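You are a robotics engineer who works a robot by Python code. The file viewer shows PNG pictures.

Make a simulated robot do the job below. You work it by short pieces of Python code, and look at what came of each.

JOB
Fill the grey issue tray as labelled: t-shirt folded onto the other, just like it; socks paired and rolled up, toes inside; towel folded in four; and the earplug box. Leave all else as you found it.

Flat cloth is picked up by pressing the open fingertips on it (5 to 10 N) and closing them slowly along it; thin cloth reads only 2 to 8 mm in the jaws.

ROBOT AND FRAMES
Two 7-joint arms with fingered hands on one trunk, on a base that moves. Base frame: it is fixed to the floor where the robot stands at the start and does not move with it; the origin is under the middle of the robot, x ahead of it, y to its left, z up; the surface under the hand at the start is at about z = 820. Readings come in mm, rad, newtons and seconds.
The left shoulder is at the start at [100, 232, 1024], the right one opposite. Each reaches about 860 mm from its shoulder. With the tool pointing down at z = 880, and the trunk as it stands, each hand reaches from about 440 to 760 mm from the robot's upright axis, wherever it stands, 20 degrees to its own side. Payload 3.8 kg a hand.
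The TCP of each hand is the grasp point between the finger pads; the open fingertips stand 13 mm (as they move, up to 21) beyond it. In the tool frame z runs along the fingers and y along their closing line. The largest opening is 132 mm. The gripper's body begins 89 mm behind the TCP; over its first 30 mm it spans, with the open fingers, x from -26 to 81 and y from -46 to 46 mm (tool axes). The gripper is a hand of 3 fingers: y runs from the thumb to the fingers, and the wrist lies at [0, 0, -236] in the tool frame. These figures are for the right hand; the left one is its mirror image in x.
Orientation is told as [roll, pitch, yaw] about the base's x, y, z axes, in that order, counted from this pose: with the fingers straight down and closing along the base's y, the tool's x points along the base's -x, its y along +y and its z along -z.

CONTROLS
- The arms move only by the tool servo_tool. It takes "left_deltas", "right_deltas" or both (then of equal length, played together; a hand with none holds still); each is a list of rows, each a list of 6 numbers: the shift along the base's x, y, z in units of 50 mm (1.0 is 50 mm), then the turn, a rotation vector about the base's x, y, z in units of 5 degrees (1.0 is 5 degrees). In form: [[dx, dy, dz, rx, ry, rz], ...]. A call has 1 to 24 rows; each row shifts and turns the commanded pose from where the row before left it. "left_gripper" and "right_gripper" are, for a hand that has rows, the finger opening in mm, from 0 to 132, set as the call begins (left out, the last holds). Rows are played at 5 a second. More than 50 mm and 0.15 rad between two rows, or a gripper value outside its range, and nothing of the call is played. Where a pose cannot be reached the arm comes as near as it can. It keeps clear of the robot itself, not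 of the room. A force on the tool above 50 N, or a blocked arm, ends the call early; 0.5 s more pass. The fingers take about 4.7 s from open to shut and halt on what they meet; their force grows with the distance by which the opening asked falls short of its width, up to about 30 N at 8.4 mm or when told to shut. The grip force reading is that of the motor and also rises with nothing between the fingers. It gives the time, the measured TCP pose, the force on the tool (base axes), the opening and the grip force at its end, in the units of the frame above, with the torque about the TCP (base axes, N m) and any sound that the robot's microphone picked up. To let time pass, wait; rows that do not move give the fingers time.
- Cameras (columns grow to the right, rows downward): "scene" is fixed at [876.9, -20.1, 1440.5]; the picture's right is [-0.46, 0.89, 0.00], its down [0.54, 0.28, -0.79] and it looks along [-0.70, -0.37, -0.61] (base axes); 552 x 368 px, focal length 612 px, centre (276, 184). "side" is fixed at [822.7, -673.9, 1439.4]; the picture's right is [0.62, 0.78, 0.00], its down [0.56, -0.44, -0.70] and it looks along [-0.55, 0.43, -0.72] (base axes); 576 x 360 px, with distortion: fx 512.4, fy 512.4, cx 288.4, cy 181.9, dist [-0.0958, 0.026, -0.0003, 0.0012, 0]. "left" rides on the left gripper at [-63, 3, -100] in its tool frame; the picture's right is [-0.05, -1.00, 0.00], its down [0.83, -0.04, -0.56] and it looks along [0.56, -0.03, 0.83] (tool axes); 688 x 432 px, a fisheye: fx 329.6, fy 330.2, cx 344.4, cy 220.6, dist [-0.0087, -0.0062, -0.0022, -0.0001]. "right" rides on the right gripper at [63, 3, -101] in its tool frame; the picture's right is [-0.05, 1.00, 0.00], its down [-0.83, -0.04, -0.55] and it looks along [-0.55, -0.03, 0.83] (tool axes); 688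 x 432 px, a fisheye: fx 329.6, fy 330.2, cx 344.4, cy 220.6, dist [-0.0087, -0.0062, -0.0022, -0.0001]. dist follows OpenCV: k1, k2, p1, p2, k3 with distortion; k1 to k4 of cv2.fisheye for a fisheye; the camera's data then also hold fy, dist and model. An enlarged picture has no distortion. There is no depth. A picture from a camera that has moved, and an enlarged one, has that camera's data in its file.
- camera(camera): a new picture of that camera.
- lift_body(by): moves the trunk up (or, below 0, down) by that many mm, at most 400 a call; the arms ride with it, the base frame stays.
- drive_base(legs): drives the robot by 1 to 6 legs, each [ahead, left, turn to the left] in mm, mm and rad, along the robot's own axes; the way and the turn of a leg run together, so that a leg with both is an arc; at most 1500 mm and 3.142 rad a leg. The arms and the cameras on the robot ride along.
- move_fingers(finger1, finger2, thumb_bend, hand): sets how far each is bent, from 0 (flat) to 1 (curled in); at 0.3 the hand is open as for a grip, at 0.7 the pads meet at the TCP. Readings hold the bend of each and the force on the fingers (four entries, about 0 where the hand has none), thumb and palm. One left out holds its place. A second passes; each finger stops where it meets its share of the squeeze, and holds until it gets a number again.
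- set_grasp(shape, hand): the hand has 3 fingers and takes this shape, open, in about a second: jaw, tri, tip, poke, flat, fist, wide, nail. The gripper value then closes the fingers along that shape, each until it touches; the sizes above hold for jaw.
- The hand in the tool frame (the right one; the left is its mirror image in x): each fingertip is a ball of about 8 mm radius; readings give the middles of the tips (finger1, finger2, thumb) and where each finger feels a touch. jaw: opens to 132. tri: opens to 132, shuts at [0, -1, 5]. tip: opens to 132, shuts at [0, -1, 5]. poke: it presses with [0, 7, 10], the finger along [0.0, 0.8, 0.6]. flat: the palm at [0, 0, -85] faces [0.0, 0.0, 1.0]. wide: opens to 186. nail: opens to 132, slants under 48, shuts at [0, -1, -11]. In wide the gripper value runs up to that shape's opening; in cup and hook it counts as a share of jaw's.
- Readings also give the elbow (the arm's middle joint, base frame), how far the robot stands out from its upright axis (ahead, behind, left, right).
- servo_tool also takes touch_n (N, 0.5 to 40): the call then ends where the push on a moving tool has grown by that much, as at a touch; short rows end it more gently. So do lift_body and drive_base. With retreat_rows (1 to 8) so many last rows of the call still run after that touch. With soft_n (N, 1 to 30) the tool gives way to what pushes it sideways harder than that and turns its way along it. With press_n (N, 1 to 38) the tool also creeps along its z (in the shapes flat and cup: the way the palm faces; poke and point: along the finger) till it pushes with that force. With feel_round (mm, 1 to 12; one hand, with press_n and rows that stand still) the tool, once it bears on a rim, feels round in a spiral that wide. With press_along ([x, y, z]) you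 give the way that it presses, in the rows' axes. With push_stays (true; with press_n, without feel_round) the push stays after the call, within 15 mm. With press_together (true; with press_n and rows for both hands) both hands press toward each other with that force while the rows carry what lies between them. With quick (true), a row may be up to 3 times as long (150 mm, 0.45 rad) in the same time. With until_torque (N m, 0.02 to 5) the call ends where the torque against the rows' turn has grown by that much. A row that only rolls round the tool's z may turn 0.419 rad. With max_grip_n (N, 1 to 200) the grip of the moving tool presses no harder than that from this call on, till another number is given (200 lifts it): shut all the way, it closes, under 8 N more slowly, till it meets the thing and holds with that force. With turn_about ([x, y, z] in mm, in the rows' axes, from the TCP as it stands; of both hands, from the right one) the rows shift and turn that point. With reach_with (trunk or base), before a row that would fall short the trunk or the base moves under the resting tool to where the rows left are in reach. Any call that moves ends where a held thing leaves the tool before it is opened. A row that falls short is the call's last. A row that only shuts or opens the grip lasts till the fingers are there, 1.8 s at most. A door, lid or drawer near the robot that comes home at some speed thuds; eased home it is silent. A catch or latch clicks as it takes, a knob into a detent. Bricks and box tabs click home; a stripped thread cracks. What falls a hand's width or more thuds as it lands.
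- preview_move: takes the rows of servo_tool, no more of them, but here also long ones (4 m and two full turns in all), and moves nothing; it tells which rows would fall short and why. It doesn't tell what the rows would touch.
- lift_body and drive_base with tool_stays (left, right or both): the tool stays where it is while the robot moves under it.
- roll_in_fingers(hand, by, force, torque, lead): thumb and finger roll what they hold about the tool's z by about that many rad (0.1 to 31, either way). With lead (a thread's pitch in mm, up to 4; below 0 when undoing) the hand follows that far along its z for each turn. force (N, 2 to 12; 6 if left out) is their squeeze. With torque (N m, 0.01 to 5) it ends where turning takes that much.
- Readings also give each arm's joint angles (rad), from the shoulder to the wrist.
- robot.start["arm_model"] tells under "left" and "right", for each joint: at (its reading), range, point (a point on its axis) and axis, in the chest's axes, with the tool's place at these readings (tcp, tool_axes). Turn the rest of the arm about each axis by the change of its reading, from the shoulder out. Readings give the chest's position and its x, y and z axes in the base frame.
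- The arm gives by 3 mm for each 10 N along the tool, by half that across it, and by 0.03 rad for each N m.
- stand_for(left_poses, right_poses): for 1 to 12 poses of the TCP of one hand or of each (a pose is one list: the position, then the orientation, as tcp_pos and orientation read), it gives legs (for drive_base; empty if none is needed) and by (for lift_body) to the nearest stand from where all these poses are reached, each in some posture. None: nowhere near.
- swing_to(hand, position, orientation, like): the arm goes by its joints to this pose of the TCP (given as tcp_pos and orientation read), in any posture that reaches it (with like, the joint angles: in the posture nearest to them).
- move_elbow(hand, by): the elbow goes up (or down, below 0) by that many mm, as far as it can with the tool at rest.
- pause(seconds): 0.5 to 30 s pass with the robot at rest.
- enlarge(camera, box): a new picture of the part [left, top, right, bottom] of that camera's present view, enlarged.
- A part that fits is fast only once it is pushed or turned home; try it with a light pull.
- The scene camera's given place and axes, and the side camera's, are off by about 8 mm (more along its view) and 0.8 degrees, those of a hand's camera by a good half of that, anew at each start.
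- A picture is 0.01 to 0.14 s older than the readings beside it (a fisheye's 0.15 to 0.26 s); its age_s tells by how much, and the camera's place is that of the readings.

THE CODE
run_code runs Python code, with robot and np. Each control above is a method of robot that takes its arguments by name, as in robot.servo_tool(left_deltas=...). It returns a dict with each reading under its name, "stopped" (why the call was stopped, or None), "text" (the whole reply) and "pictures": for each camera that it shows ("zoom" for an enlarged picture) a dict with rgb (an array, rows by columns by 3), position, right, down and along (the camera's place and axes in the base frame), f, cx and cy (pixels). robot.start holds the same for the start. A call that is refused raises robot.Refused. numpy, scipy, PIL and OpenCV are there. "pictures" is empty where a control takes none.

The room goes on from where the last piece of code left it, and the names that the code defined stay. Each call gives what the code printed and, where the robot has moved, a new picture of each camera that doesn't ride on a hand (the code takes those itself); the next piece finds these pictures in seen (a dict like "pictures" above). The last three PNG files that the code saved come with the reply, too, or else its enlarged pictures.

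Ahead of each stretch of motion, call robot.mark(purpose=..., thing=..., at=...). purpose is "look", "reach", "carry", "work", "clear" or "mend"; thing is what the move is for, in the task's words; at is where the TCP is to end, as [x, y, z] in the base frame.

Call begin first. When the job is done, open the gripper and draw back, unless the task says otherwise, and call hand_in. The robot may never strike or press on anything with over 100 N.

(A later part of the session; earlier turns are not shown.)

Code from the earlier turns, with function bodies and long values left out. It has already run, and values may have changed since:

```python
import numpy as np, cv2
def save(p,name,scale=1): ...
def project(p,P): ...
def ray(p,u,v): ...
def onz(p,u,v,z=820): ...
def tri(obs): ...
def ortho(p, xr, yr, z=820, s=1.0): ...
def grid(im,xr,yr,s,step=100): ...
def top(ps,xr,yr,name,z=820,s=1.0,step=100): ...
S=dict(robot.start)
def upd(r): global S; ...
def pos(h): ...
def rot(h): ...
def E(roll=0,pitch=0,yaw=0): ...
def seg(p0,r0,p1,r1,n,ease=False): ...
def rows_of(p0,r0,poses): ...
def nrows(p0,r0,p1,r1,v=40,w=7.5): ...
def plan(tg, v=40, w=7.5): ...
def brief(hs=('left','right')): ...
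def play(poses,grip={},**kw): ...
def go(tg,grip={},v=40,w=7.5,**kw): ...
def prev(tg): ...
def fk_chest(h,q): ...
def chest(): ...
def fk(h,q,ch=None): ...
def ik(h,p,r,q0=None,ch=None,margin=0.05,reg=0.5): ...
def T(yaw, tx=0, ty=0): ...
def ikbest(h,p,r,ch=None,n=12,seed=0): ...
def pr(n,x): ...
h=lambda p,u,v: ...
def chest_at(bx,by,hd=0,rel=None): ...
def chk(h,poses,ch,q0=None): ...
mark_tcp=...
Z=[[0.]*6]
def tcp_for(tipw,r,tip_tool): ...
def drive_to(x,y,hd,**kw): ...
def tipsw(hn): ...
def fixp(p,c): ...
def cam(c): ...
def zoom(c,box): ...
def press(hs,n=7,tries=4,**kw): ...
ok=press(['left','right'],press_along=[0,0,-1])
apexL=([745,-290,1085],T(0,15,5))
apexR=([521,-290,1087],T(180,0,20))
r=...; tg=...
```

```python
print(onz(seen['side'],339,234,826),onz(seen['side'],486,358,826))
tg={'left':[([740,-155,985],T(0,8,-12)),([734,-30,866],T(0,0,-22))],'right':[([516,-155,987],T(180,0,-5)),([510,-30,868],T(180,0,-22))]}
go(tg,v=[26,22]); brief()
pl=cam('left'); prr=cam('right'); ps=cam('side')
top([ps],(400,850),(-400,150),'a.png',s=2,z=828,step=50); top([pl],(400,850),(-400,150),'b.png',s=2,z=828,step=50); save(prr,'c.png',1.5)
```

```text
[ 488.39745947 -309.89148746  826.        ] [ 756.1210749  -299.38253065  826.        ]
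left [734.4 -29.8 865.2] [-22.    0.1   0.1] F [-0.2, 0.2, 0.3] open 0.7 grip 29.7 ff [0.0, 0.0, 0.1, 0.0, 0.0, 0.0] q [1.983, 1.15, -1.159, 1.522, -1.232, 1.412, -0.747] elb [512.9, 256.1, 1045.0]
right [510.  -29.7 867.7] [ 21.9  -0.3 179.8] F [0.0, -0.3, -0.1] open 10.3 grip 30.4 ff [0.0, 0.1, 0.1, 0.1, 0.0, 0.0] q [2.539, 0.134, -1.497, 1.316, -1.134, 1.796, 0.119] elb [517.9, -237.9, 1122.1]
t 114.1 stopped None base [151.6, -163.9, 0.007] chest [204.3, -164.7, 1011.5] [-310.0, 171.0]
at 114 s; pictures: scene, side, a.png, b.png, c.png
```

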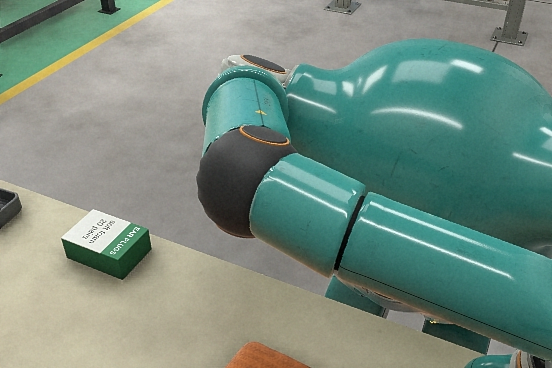

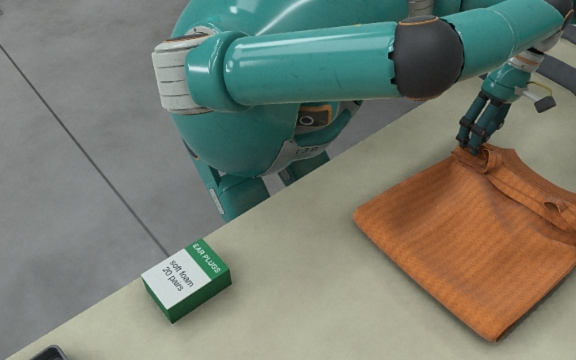

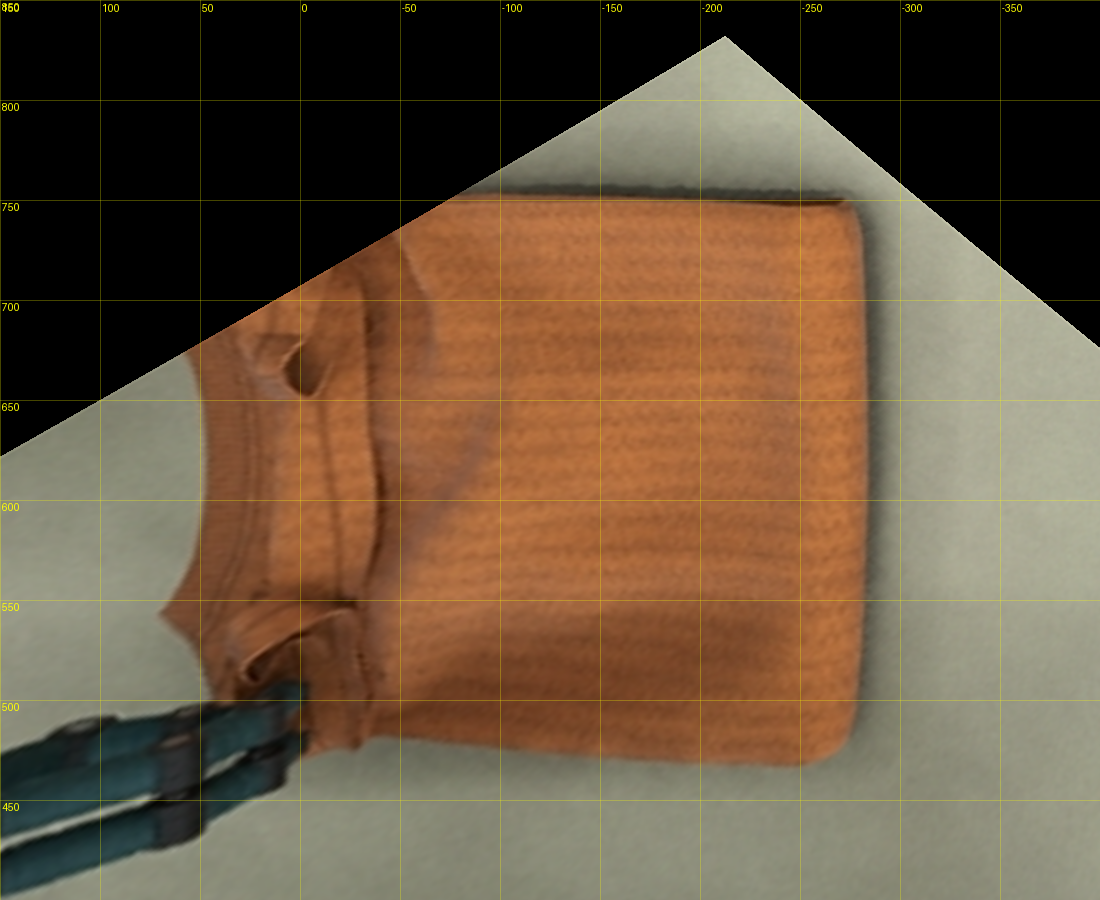

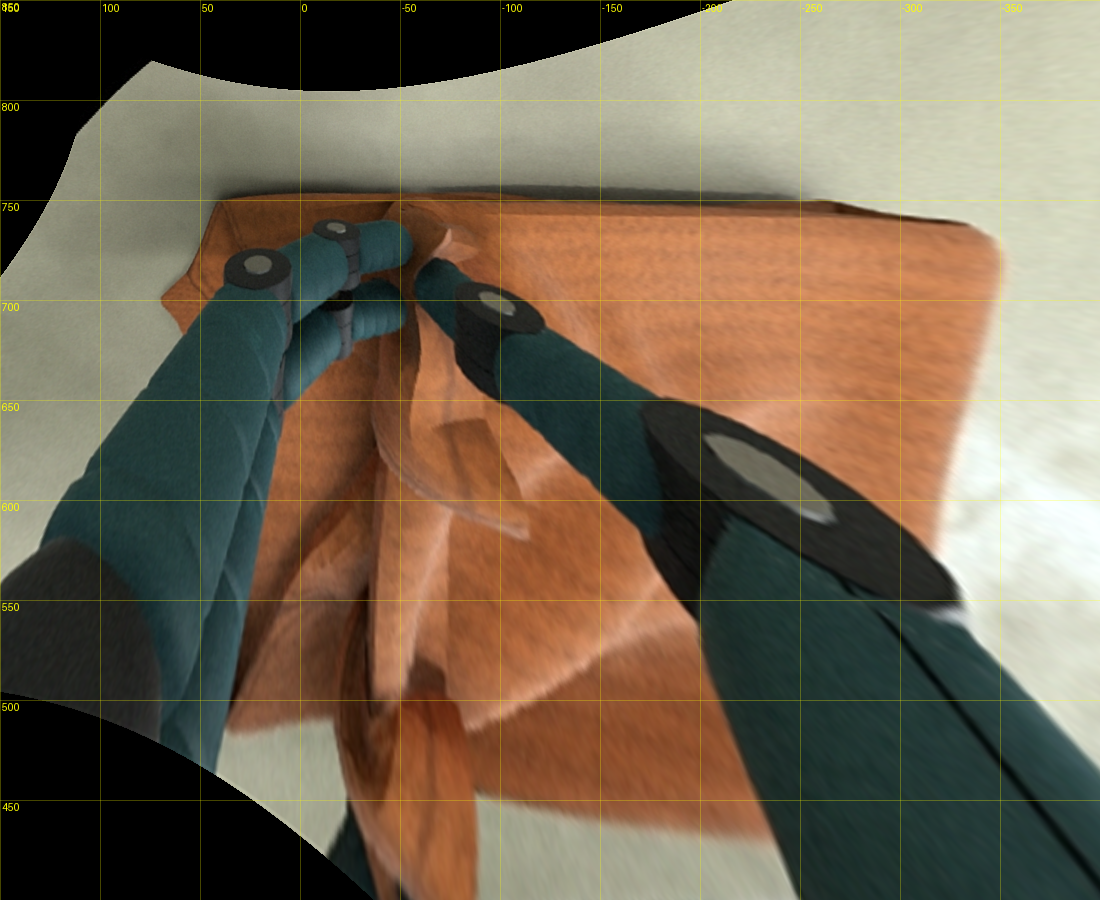

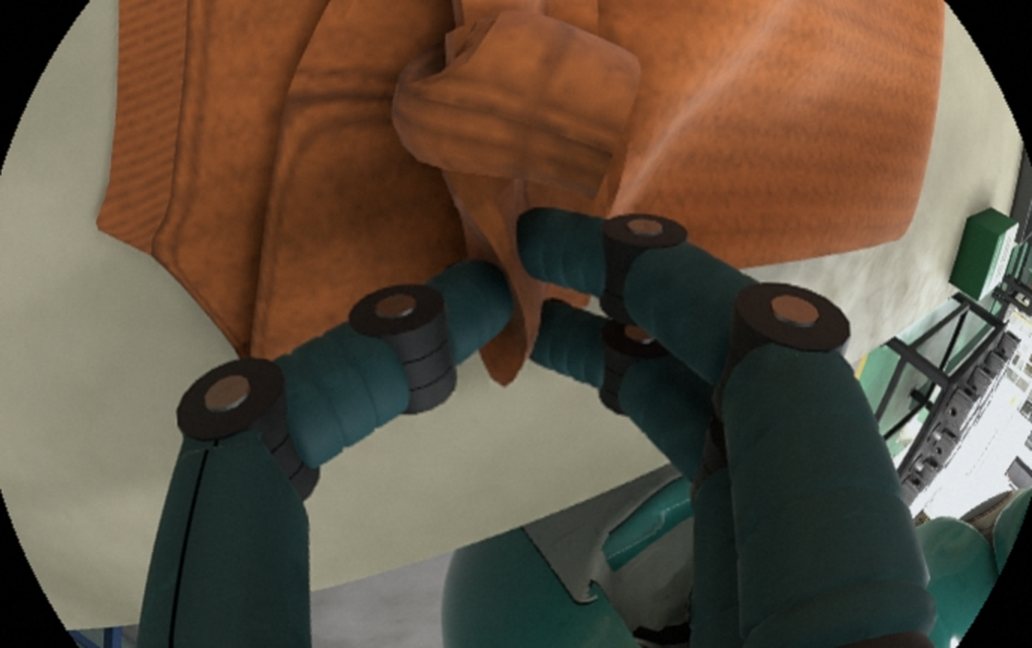

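```python
robot.mark(purpose='clear',thing='t-shirt',at=[730,-200,960])
upd(robot.servo_tool(left_deltas=Z*5,right_deltas=Z*5,left_gripper=44,right_gripper=44))
go({'left':[([734,-18,905],T(0,0,-18)),([730,-190,965],T(0,4,0))],'right':[([510,-18,907],T(180,0,-18)),([510,-190,967],T(180,0,0))]},v=[18,35]); brief()
pl=cam('left'); prr=cam('right'); ps=cam('side')
top([pl],(400,850),(-400,150),'a.png',s=2,z=835,step=50); save(pl,'b.png',2)
za=robot.enlarge(camera='side',box=[340,110,576,350])['pictures']['zoom']; save(za,'c.png',2)
```

```text
left [ 729.  -190.4  965.1] [ 0.  -4.2 -0.3] F [0.3, 0.6, 0.0] open 45.4 grip 0.1 ff [0.0, 0.0, 0.0, 0.1, 0.0, 0.1] q [2.442, 0.572, -1.333, 1.101, -1.351, 1.74, -0.499] elb [552.9, 54.1, 1132.1]
right [ 509.4 -190.1  966.5] [   0.     0.2 -179.6] F [0.0, 0.2, -0.1] open 45.0 grip 0.0 ff [0.0, 0.0, 0.0, 0.0, 0.1, 0.0] q [2.496, 0.927, -1.229, 2.042, -1.045, 1.648, 0.148] elb [529.0, -486.2, 1164.8]
t 118.2 stopped None base [151.6, -164.0, 0.007] chest [204.4, -164.8, 1010.4] [-310.0, 171.0]
at 118 s; pictures: scene, side, a.png, b.png, c.png
```

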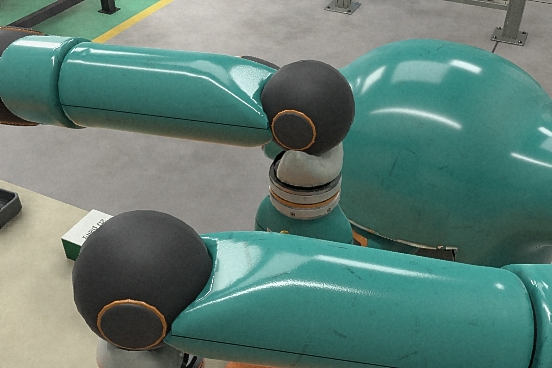

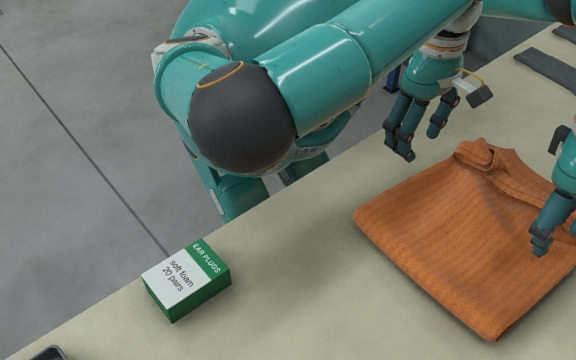

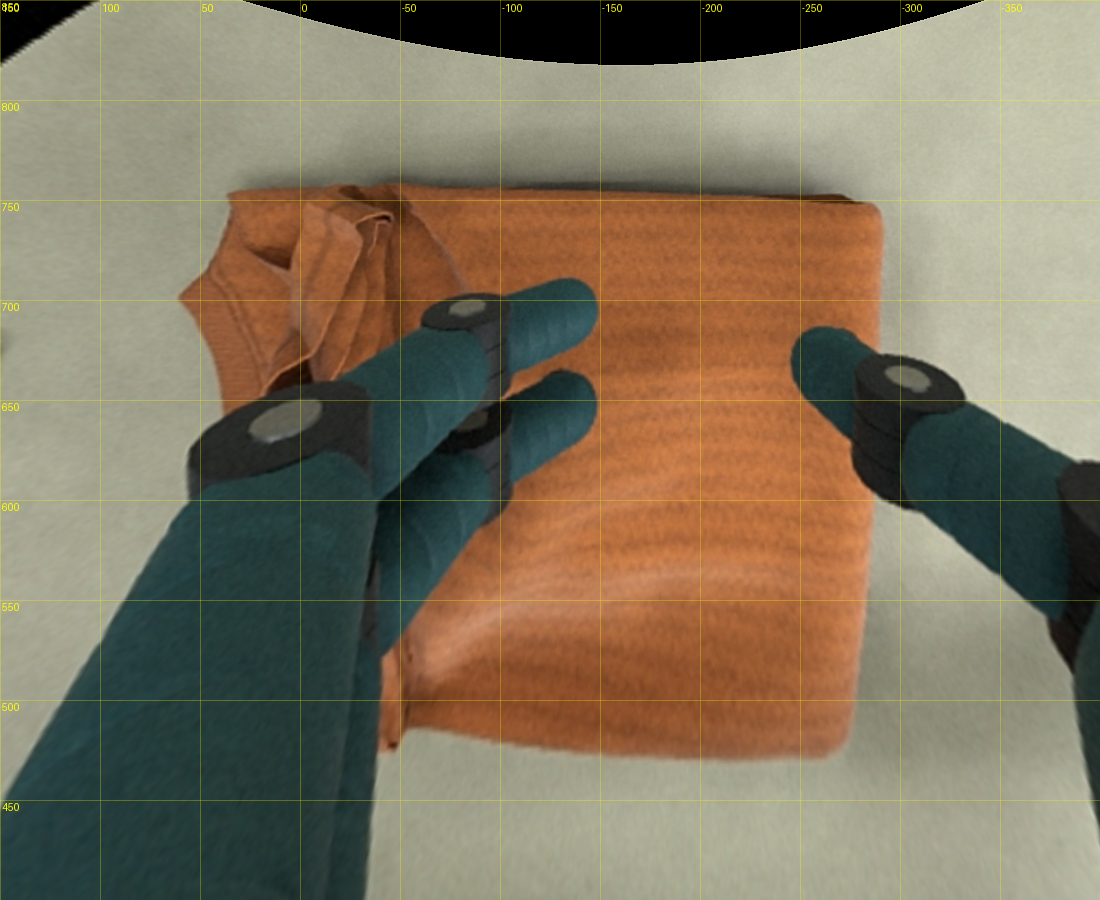

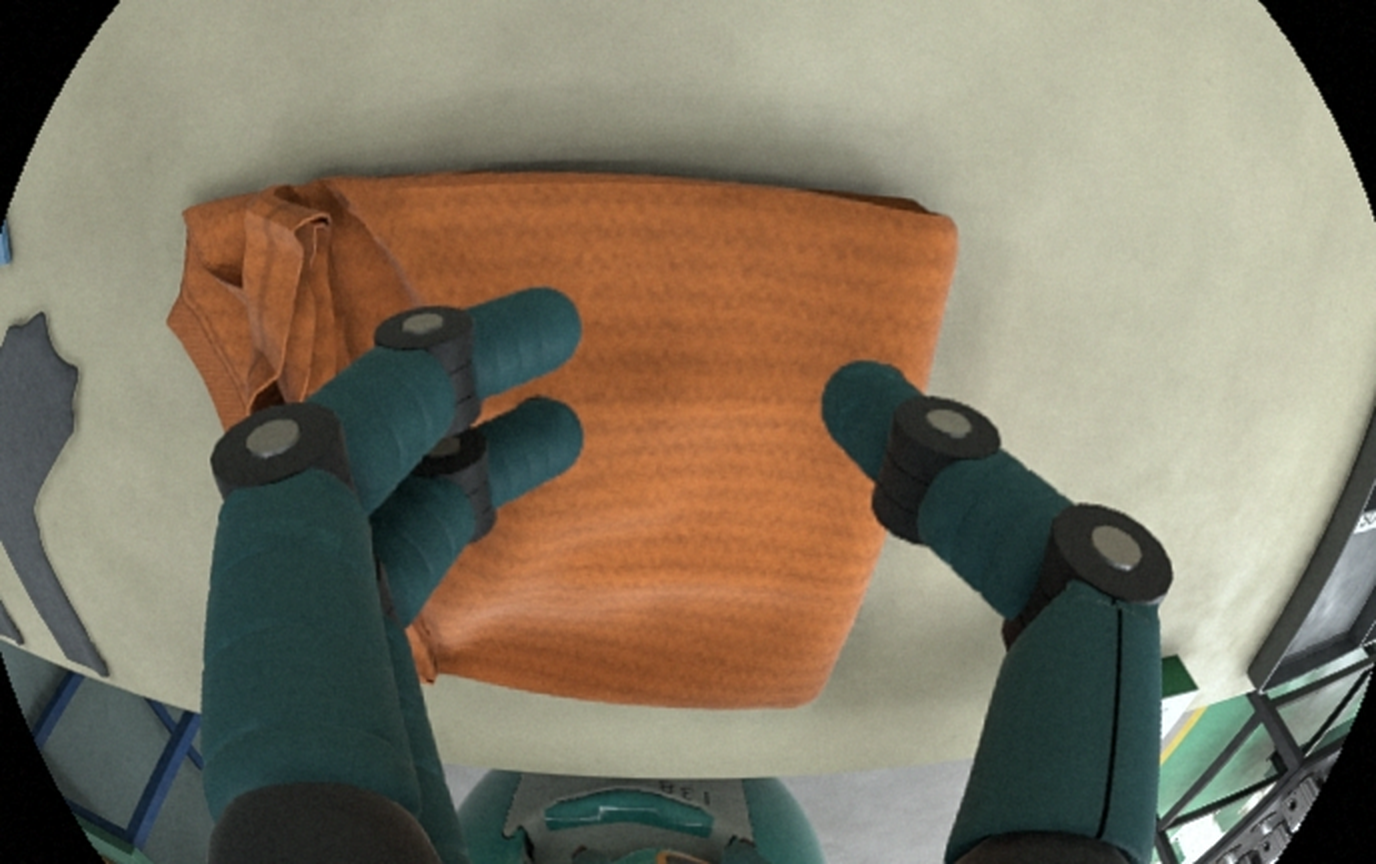

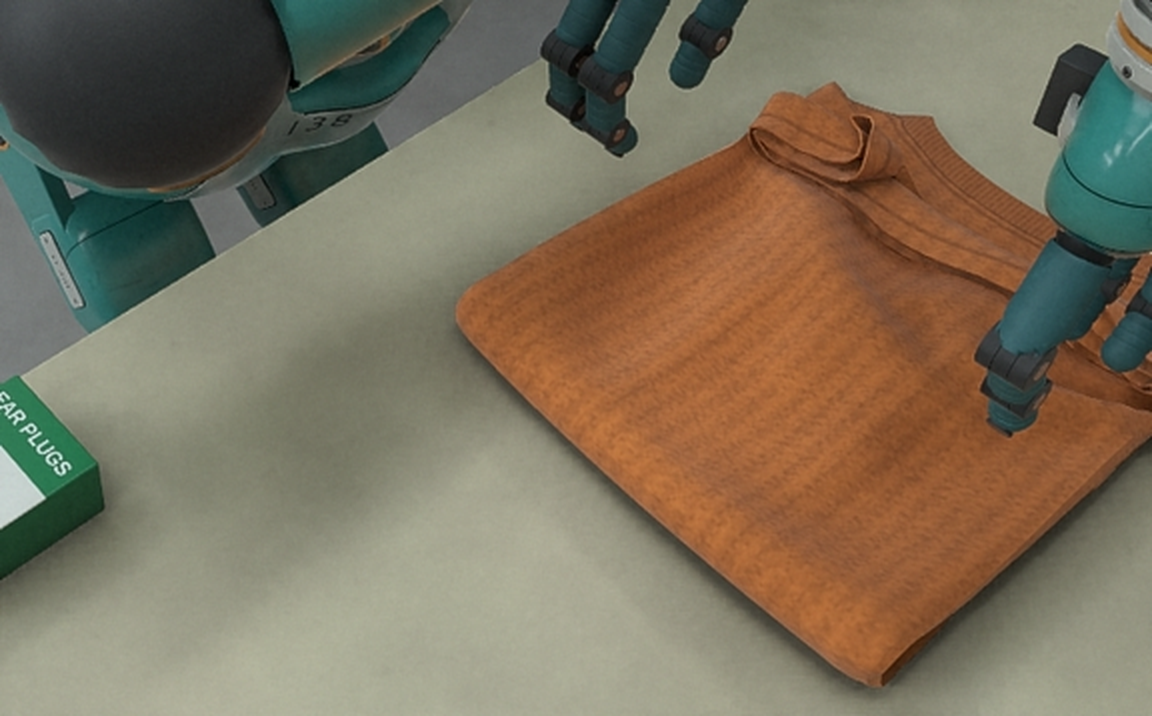

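```python
def pair(c,psi,lam,half=113):
    Rz=E(0,0,psi); d=Rz.apply([half,0,0]); c=np.array(c,float)
    return (c+d,Rz*T(0,0,-lam)),(c-d,Rz*T(180,0,-lam))
def pairs(L_,half=113):
    P=[pair(*a,half=half) for a in L_]
    return {'left':[p[0] for p in P],'right':[p[1] for p in P]}
tg={'left':[([728,-268,895],T(0,0,7))],'right':[([502,-262,897],T(180,0,7))]}
lift=pairs([([614,-240,1000],3,15),([630,-195,1150],30,40),([690,-164,1240],90,58)])
r=prev({h:tg[h]+lift[h] for h in tg})
robot.mark(purpose='reach',thing='folded t-shirt, fold end',at=[728,-268,895])
go(tg,v=30); brief()
pl=cam('left'); prr=cam('right')
mark_tcp(pl,'left',(590,850),(-400,-140),'a.png',z=833); mark_tcp(prr,'right',(380,640),(-400,-140),'b.png',z=835)
```

```text
right hand would fall short: row 3, 4 (row 3: joint 1, 6 at its end (1 is at the shoulder); short by 72.0 mm and 0.297 rad; another posture of the arm reaches the last pose; with reach_with the robot looks for a place from which the rows are in reach)
left fingertips at the last pose, as now bent (base frame): [[679.0, -39.0, 1212.0], [679.0, -63.0, 1212.0], [710.0, -51.0, 1264.0]]
right fingertips at the last pose, as now bent (base frame): [[711.0, -265.0, 1263.0], [711.0, -289.0, 1263.0], [678.0, -277.0, 1212.0]]
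left [ 728.9 -267.8  895.2] [6.9 0.4 0.3] F [0.3, 0.8, 0.1] open 45.4 grip 0.0 ff [0.1, 0.0, 0.0, 0.1, 0.0, 0.0] q [2.424, 0.136, -1.421, 0.543, -1.395, 1.782, -0.651] elb [530.0, -78.1, 1088.8]
right [ 502.4 -262.5  896.5] [ -6.9   0.2 179.9] F [0.0, 0.1, 0.1] open 45.0 grip 0.1 ff [0.1, 0.0, 0.0, 0.0, 0.1, 0.1] q [2.278, 1.257, -1.223, 2.36, -1.173, 1.456, 0.072] elb [495.2, -589.0, 1118.0]
t 119.5 stopped None base [151.6, -164.0, 0.007] chest [204.2, -164.9, 1011.5] [-310.0, 171.0]
at 119 s; pictures: scene, side, a.png, b.png
```

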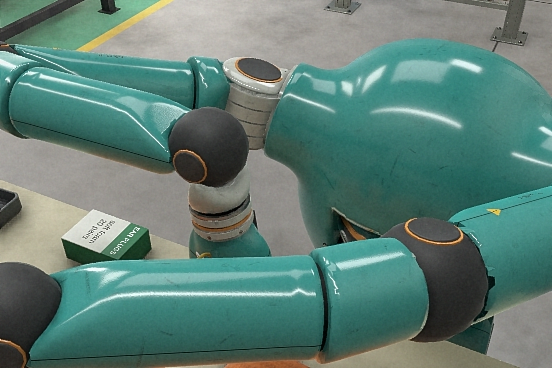

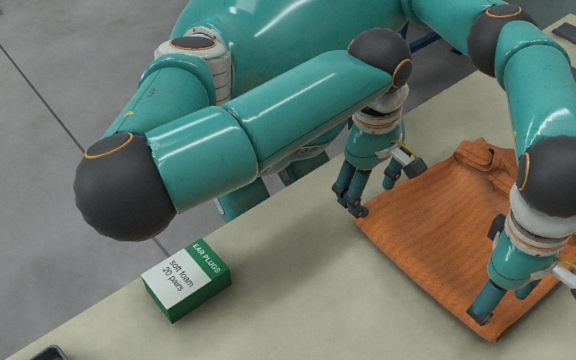

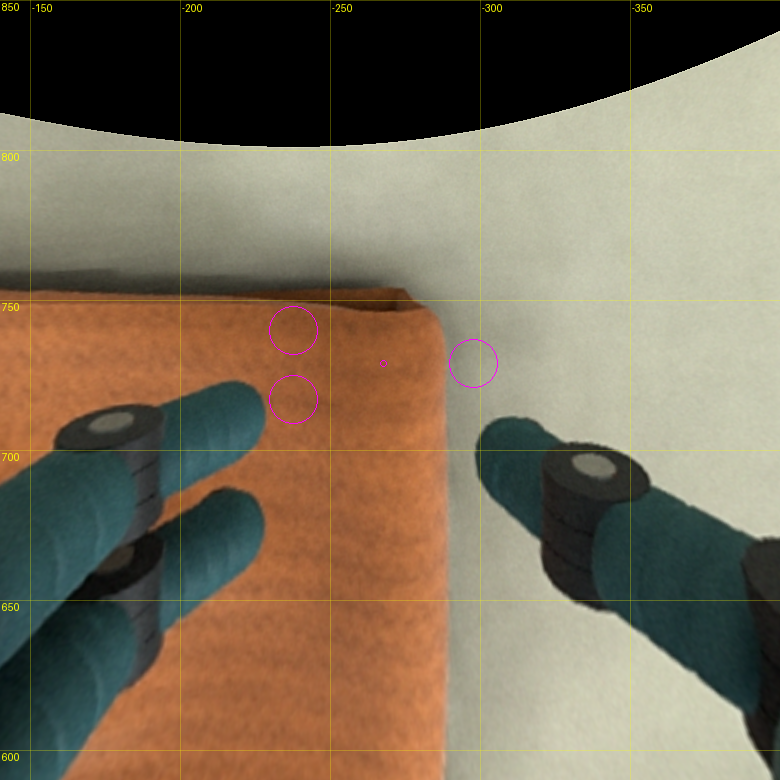

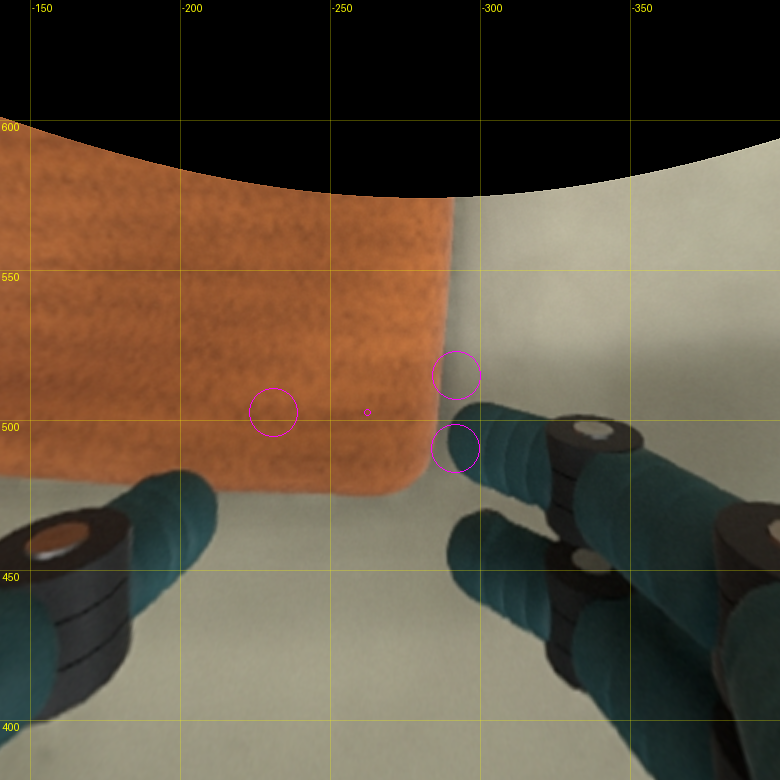

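```python
def pairL(pL,psi,lam,half=113):
    d=E(0,0,psi).apply([half,0,0]); return (np.array(pL,float)-d,psi,lam)
def dense(tg,v=45,w=8):
    P=plan(tg,v,w); return P
def prevd(tg,v=60,w=9):
    P=plan(tg,v,w); n=len(P[next(iter(P))])
    if n>24:
        idx=np.unique(np.round(np.linspace(0,n-1,24)).astype(int)); P={h:[P[h][i] for i in idx] for h in P}
    a={h+'_deltas':rows_of(pos(h),rot(h),P[h]) for h in P}
    r=robot.preview_move(**a); print('\n'.join(l for l in r['text'].split('\n') if 'fingertips' not in l)); return 'fall short' not in r['text']
cands={
'a':[pairL([722,-235,990],10,15),pairL([715,-200,1120],45,38),pairL([730,-130,1240],90,64)],
'b':[pairL([722,-235,990],15,15),pairL([735,-190,1110],55,42),pairL([780,-100,1240],90,70)],
}
for k,c in cands.items():
    print(k); lift=pairs(c); prevd(lift)
    for hh in lift:
        P=plan({hh:lift[hh]},60,12)[hh]; q=S[hh+'_joint angles']
        for p,r in P:
            q,e,er=ik(hh,p,r,q,None,reg=0.3)
        print(hh,np.round(q,2),e,er,np.round(fk(hh,q)[2][3]))
```

```text
a
right hand would fall short: row 7, 8 (row 7: joint 1, 6 at its end (1 is at the shoulder); short by 13.0 mm and 0.052 rad; another posture of the arm reaches the last pose; with reach_with the robot looks for a place from which the rows are in reach)
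left [ 2.8   0.92 -1.29  1.67 -1.94  1.63  1.28] 3.991839867910746e-05 5.624816727353678e-07 [ 477.  148. 1241.]
right [ 2.83  1.39 -1.37  1.87 -1.83  1.5  -2.06] 0.00010001744056431524 8.149265899513263e-07 [ 419. -604. 1209.]
b
every row is in reach
left [ 2.7   0.99 -1.29  1.68 -2.1   1.52  1.23] 3.7908438614730125e-05 6.155315282222475e-07 [ 488.  171. 1216.]
right [ 2.83  1.29 -1.5   1.81 -1.98  1.35 -1.98] 0.00010770344844110543 7.148683805406916e-07 [ 438. -580. 1218.]
at 119 s; pictures: scene, side
```

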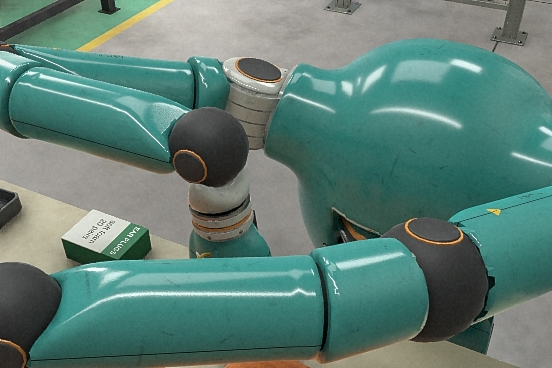

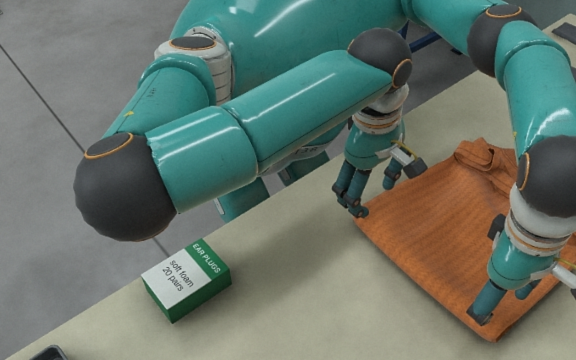

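```python
ch=chest_at(190,-975,3.8)
lay=pairs([([820,-960,1240],93.8,70),([1020,-948,1240],93.8,78),([1010,-948,1195],93.8,75),([850,-958,1040],93.8,55),([760,-964,950],93.8,42),([690,-968,880],93.8,30)])
chk('left',lay['left'],ch,[2.7,0.99,-1.29,1.68,-2.1,1.52,1.23])
chk('right',lay['right'],ch,[2.83,1.29,-1.5,1.81,-1.98,1.35,-1.98])
```

```text
left [ 813. -847. 1240.] [ 2.69  1.06 -1.28  1.72 -2.09  1.51  1.21] 0.0 0.0 elbow [ 499. -599. 1212.]
left [1013. -835. 1240.] [ 2.55  0.73 -1.38  0.9  -2.26  0.96  0.94] 0.0 0.0 elbow [ 557. -690. 1174.]
left [1003. -835. 1195.] [ 2.5   0.8  -1.4   1.07 -2.28  1.02  1.03] 0.0 0.0 elbow [ 559. -666. 1162.]
left [ 843. -845. 1040.] [ 2.45  1.06 -1.43  1.84 -2.09  1.39  1.39] 0.0 0.0 elbow [ 530. -585. 1152.]
left [ 753. -851.  950.] [ 2.39  1.1  -1.44  2.11 -1.94  1.47  1.57] 0.0 0.0 elbow [ 528. -570. 1137.]
left [ 683. -855.  880.] [ 2.32  1.1  -1.46  2.25 -1.82  1.47  1.69] 0.0 0.0 elbow [ 533. -568. 1120.]
right [  827. -1073.  1240.] [ 2.83  1.22 -1.5   1.78 -1.99  1.36 -1.94] 0.0 0.0 elbow [  509. -1353.  1225.]
right [ 1027. -1061.  1240.] [ 2.61  0.88 -1.57  1.   -2.13  0.87 -2.19] 0.0 0.0 elbow [  578. -1254.  1189.]
right [ 1017. -1061.  1195.] [ 2.58  0.94 -1.58  1.16 -2.16  0.91 -2.09] 0.0 0.0 elbow [  579. -1274.  1179.]
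right [  857. -1071.  1040.] [ 2.58  1.22 -1.64  1.91 -2.03  1.23 -1.77] 0.0 0.0 elbow [  545. -1358.  1174.]
right [  767. -1077.   950.] [ 2.55  1.28 -1.66  2.18 -1.9   1.3  -1.62] 0.0 0.0 elbow [  539. -1375.  1163.]
right [  697. -1081.   880.] [ 2.49  1.28 -1.69  2.32 -1.8   1.31 -1.52] 0.0 0.0 elbow [  544. -1378.  1150.]
at 119 s; pictures: none, as the robot has not moved
```

```python
go({'left':[([725,-269,850],T(0,0,7))],'right':[([505,-266,853],T(180,0,7))]},v=16)
ok=press(['left','right'],n=8,press_along=[0,0,-1]); brief()
if ok:
    sh=[[0,14/6/50,0,0,0,0]]*6+Z*4
    upd(robot.servo_tool(left_deltas=sh,right_deltas=sh,press_n=7,press_along=[0,0,-1],left_gripper=0,right_gripper=0)); brief()
    print(S['left_fingertips'],S['right_fingertips'])
    robot.mark(purpose='carry',thing='folded t-shirt',at=[683,-855,875])
    go({'left':[([725,-245,905],T(0,0,0))],'right':[([505,-245,908],T(180,0,0))]},v=14); brief()
    save(cam('left'),'a.png',1.5); save(cam('right'),'b.png',1.5)
    save(robot.enlarge(camera='side',box=[320,120,576,360])['pictures']['zoom'],'c.png',2)
```

```text
left [ 724.4 -269.3  833.9] [ 7.3 -0.2 -0.3] F [1.3, 0.0, 5.3] open 44.6 grip 0.0 ff [0.0, 0.0, 0.1, 0.0, 0.0, 0.1] q [2.327, 0.171, -1.454, 0.705, -1.431, 1.681, -0.56] elb [543.0, -60.9, 1061.1]
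right [ 504.9 -265.9  837.6] [ -7.    0.3 179.9] F [-0.7, -1.0, 8.2] open 44.0 grip 0.1 ff [0.5, 4.3, 0.0, 0.1, 0.1, 0.1] q [2.143, 1.244, -1.29, 2.416, -1.36, 1.382, 0.094] elb [502.9, -592.9, 1086.1]
t 123.1 stopped None base [151.6, -163.9, 0.007] chest [203.8, -164.6, 1011.5] [-310.0, 171.0]
left [ 724.6 -254.7  835.2] [ 7.3 -0.1 -0.2] F [-1.2, 2.1, 6.4] open 11.9 grip 29.5 ff [0.0, 0.0, 0.0, 0.1, 0.1, 0.0] q [2.318, 0.234, -1.452, 0.796, -1.429, 1.679, -0.532] elb [550.1, -42.1, 1064.0]
right [ 504.9 -251.5  838.9] [ -7.1   0.  179.9] F [0.6, 0.1, 5.6] open 7.5 grip 30.1 ff [0.0, 0.0, 0.0, 0.0, 0.0, 0.0] q [2.152, 1.192, -1.288, 2.393, -1.36, 1.386, 0.126] elb [513.0, -579.9, 1085.0]
t 125.8 stopped None base [151.6, -163.9, 0.007] chest [203.7, -164.4, 1011.4] [-310.0, 171.0]
[[-11.6, 11.3, 4.2], [12.2, 12.5, 3.9], [-0.5, -9.9, 2.7]] [[11.4, 2.7, 5.3], [-11.7, 2.5, 4.6], [0.0, -18.5, 4.0]]
left [ 725.2 -245.7  901.9] [-0.4 -0.2  0.2] F [-0.5, 1.2, -0.2] open 11.4 grip 30.1 ff [0.0, 0.1, 0.1, 0.0, 0.0, 0.1] q [2.37, 0.386, -1.356, 0.932, -1.365, 1.682, -0.501] elb [557.0, 0.2, 1097.1]
right [ 505.  -244.9  905.1] [1.000e-01 0.000e+00 1.796e+02] F [0.4, 0.4, -0.1] open 7.8 grip 30.0 ff [0.0, 0.0, 0.0, 0.1, 0.1, 0.0] q [2.323, 1.089, -1.225, 2.264, -1.159, 1.59, 0.159] elb [523.0, -543.1, 1125.0]
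t 128.0 stopped None base [151.6, -163.9, 0.007] chest [204.6, -164.7, 1011.4] [-310.0, 171.0]
at 129 s; pictures: scene, side, a.png, b.png, c.png
```

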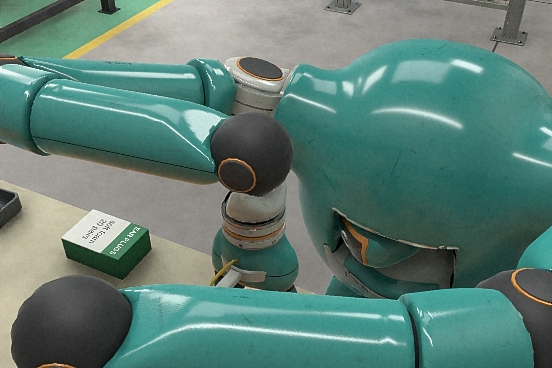

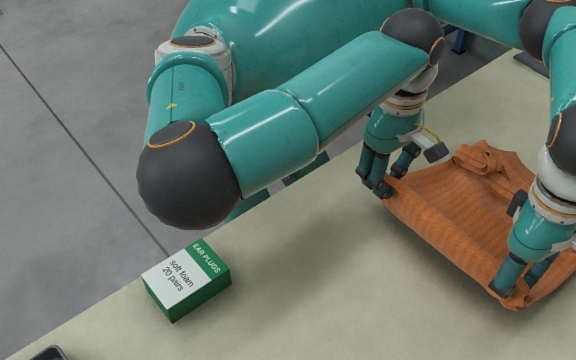

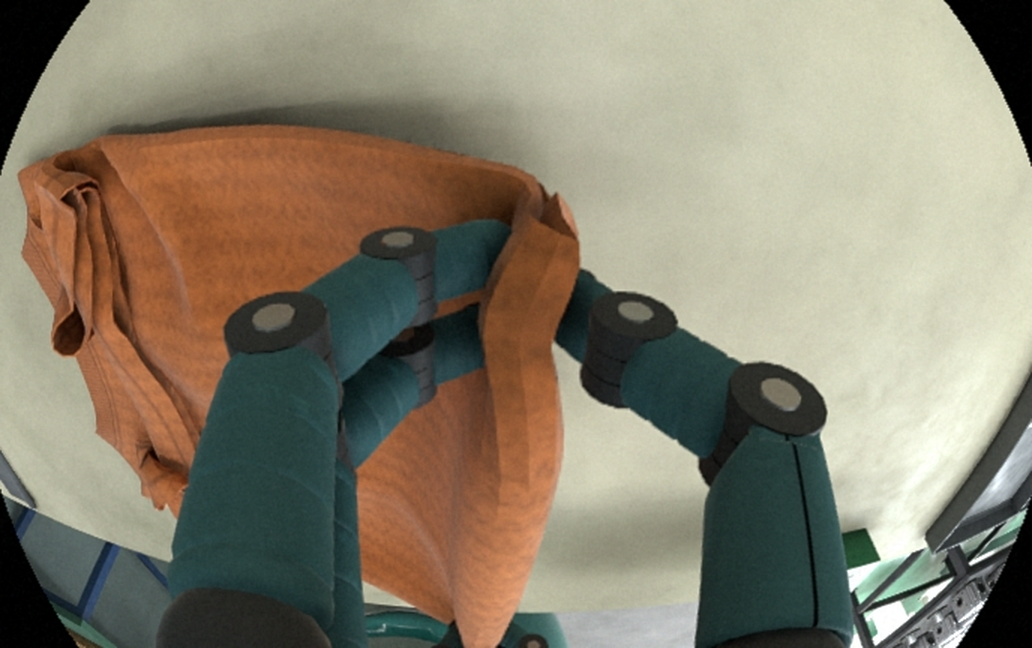

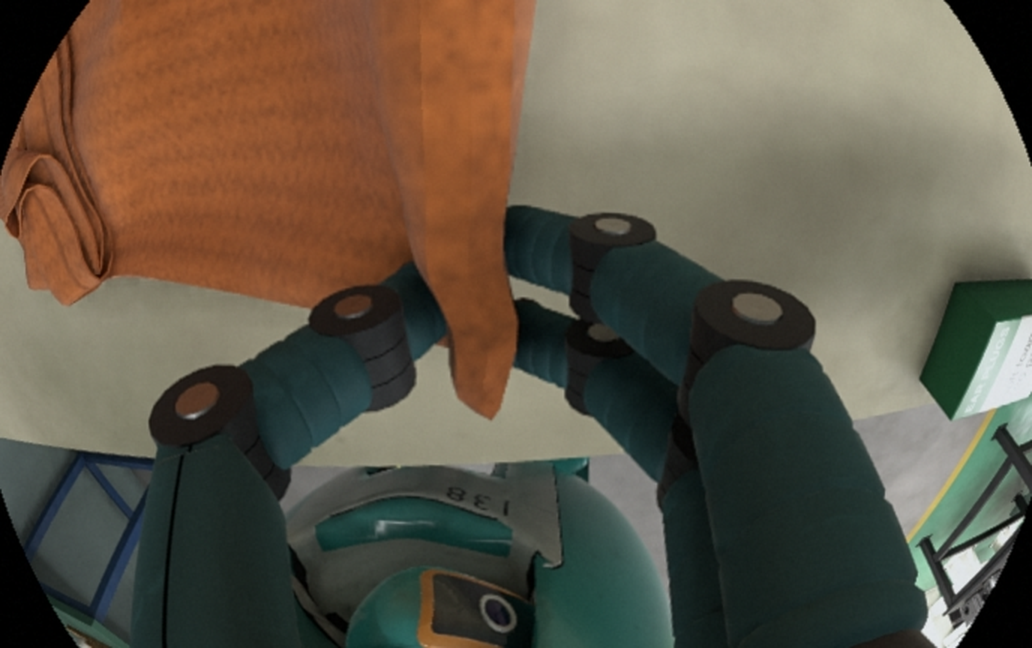

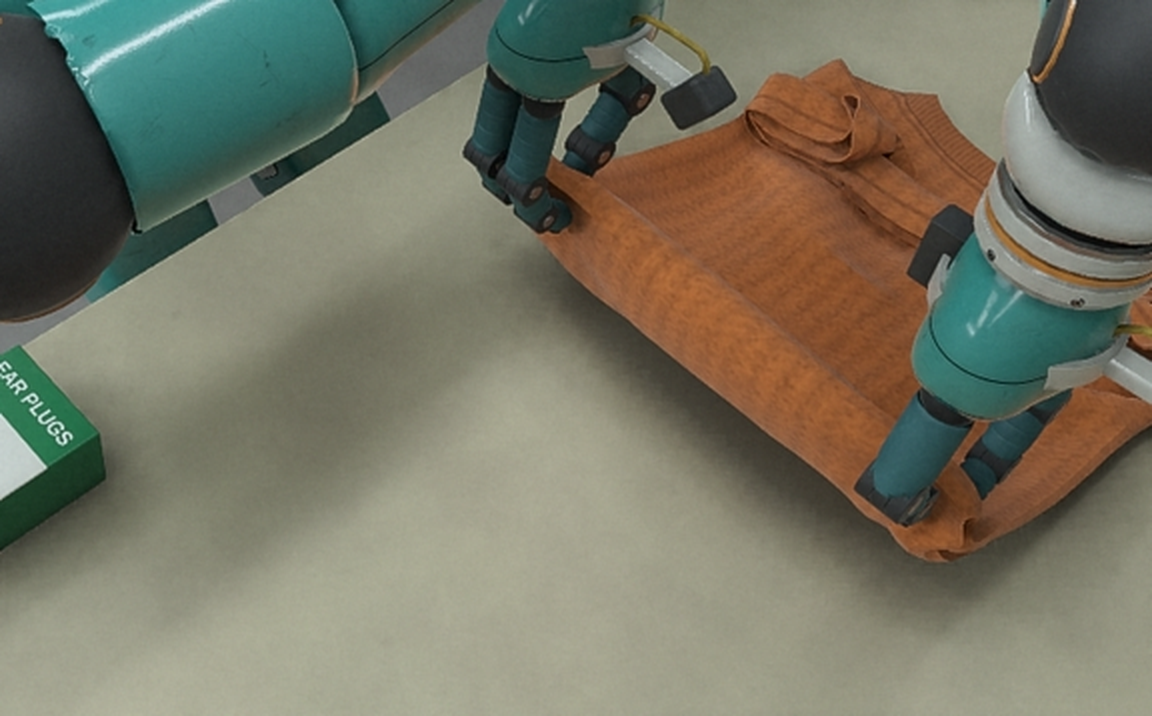

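```python
H=110
c=[pairL([722,-215,1000],8,15,H),pairL([735,-180,1115],52,42,H),pairL([780,-80,1245],90,70,H)]
tg=pairs(c,H)
if prevd(tg):
    go(tg,v=22,w=4.5); brief()
    ps=cam('side'); pc=cam('scene'); pl=cam('left'); prr=cam('right')
    save(pl,'a.png',1.5); save(prr,'b.png',1.5)
```

```text
every row is in reach
left [ 781.   -80.9 1244.6] [-70.   -0.3  90. ] F [0.1, -0.4, -0.9] open 10.9 grip 29.5 ff [0.0, 0.0, 0.0, 0.0, 0.1, 0.0] q [2.669, 1.028, -1.239, 1.689, -2.105, 1.532, 1.187] elb [487.1, 185.1, 1209.2]
right [ 780.7 -300.4 1244.7] [ 70.1  -0.1 -89.9] F [0.9, 1.0, -0.6] open 7.8 grip 29.7 ff [0.0, 0.0, 0.1, 0.1, 0.0, 0.0] q [2.634, 1.189, -1.21, 1.768, -2.075, 1.503, -2.016] elb [475.1, -557.0, 1196.0]
t 136.4 stopped None base [151.6, -163.9, 0.007] chest [204.2, -164.9, 1012.0] [-310.0, 171.0]
at 139 s; pictures: scene, side, a.png, b.png
```

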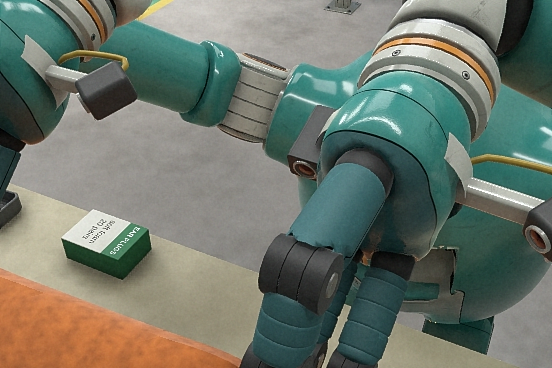

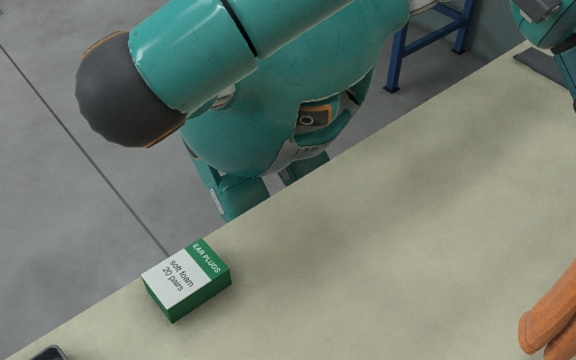

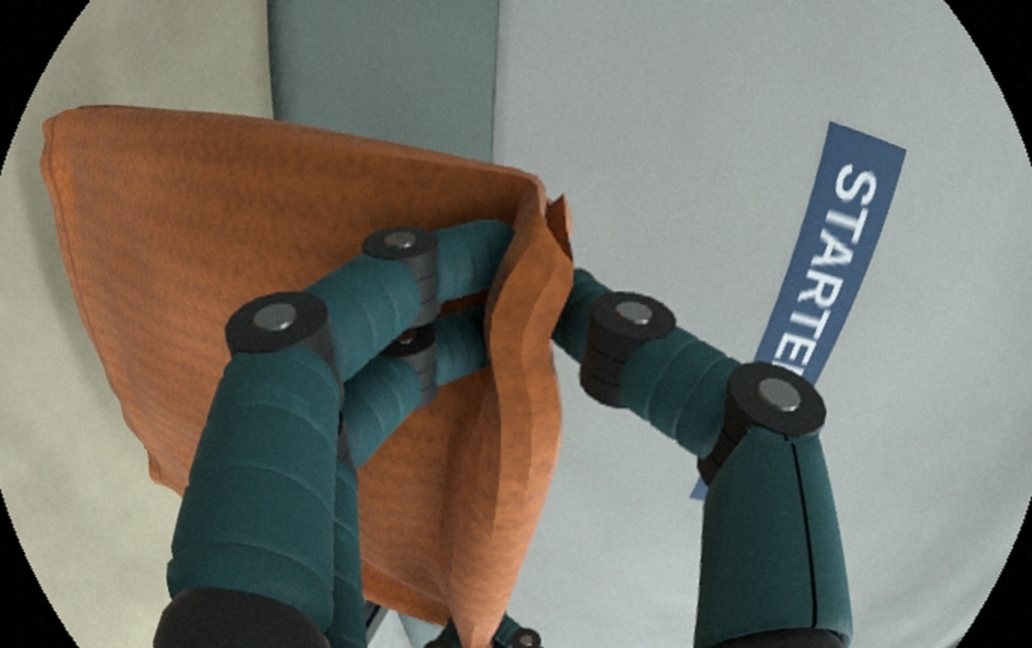

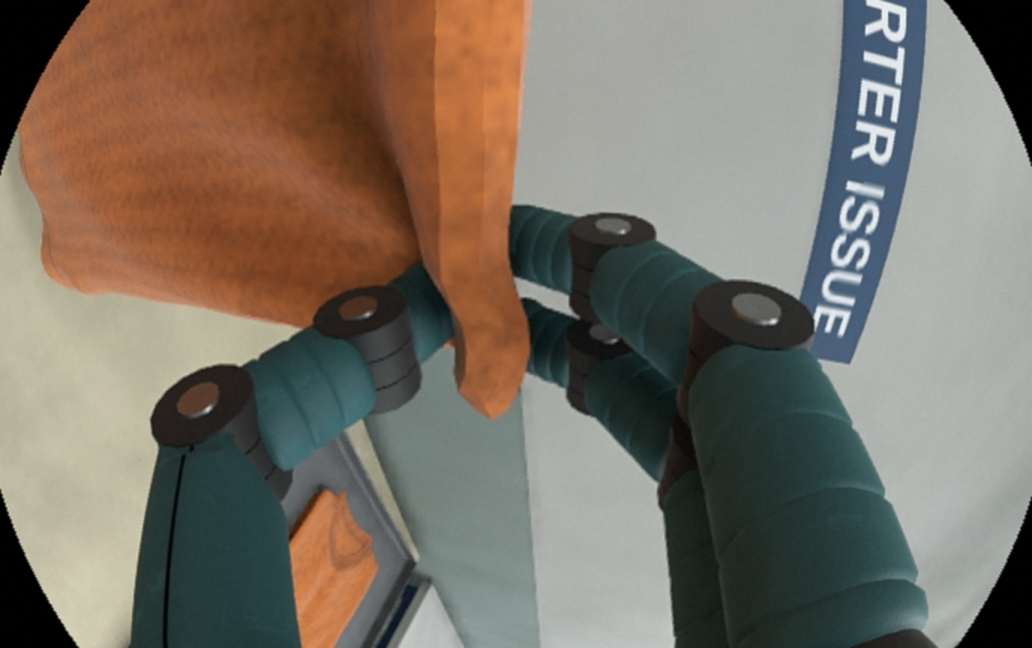

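```python
za=robot.enlarge(camera='side',box=[476,230,576,360])['pictures']['zoom']; save(za,'a.png',2)
zl=zoom('left',[10,50,200,340]); save(zl,'b.png',1.5)
zr=zoom('right',[0,0,200,260]); save(zr,'c.png',1.5)
for p,u,v in [(pl,45/1.5,122/1.5),(pl,150/1.5,478/1.5),(prr,45/1.5,272/1.5),(ps,520,335)]:
    o,d=ray(p,u,v); print([np.round(o+d*(z-o[2])/d[2]) for z in (940,920,900,880)])
```

```text
[array([784., -26., 940.]), array([790., -27., 920.]), array([796., -27., 900.]), array([802., -27., 880.])]
[array([ 765., -307.,  940.]), array([ 770., -324.,  920.]), array([ 775., -341.,  900.]), array([ 780., -358.,  880.])]
[array([ 759., -307.,  940.]), array([ 764., -311.,  920.]), array([ 768., -315.,  900.]), array([ 772., -319.,  880.])]
[array([ 776., -319.,  940.]), array([ 774., -305.,  920.]), array([ 772., -290.,  900.]), array([ 770., -276.,  880.])]
at 139 s; pictures: a.png, b.png, c.png
```

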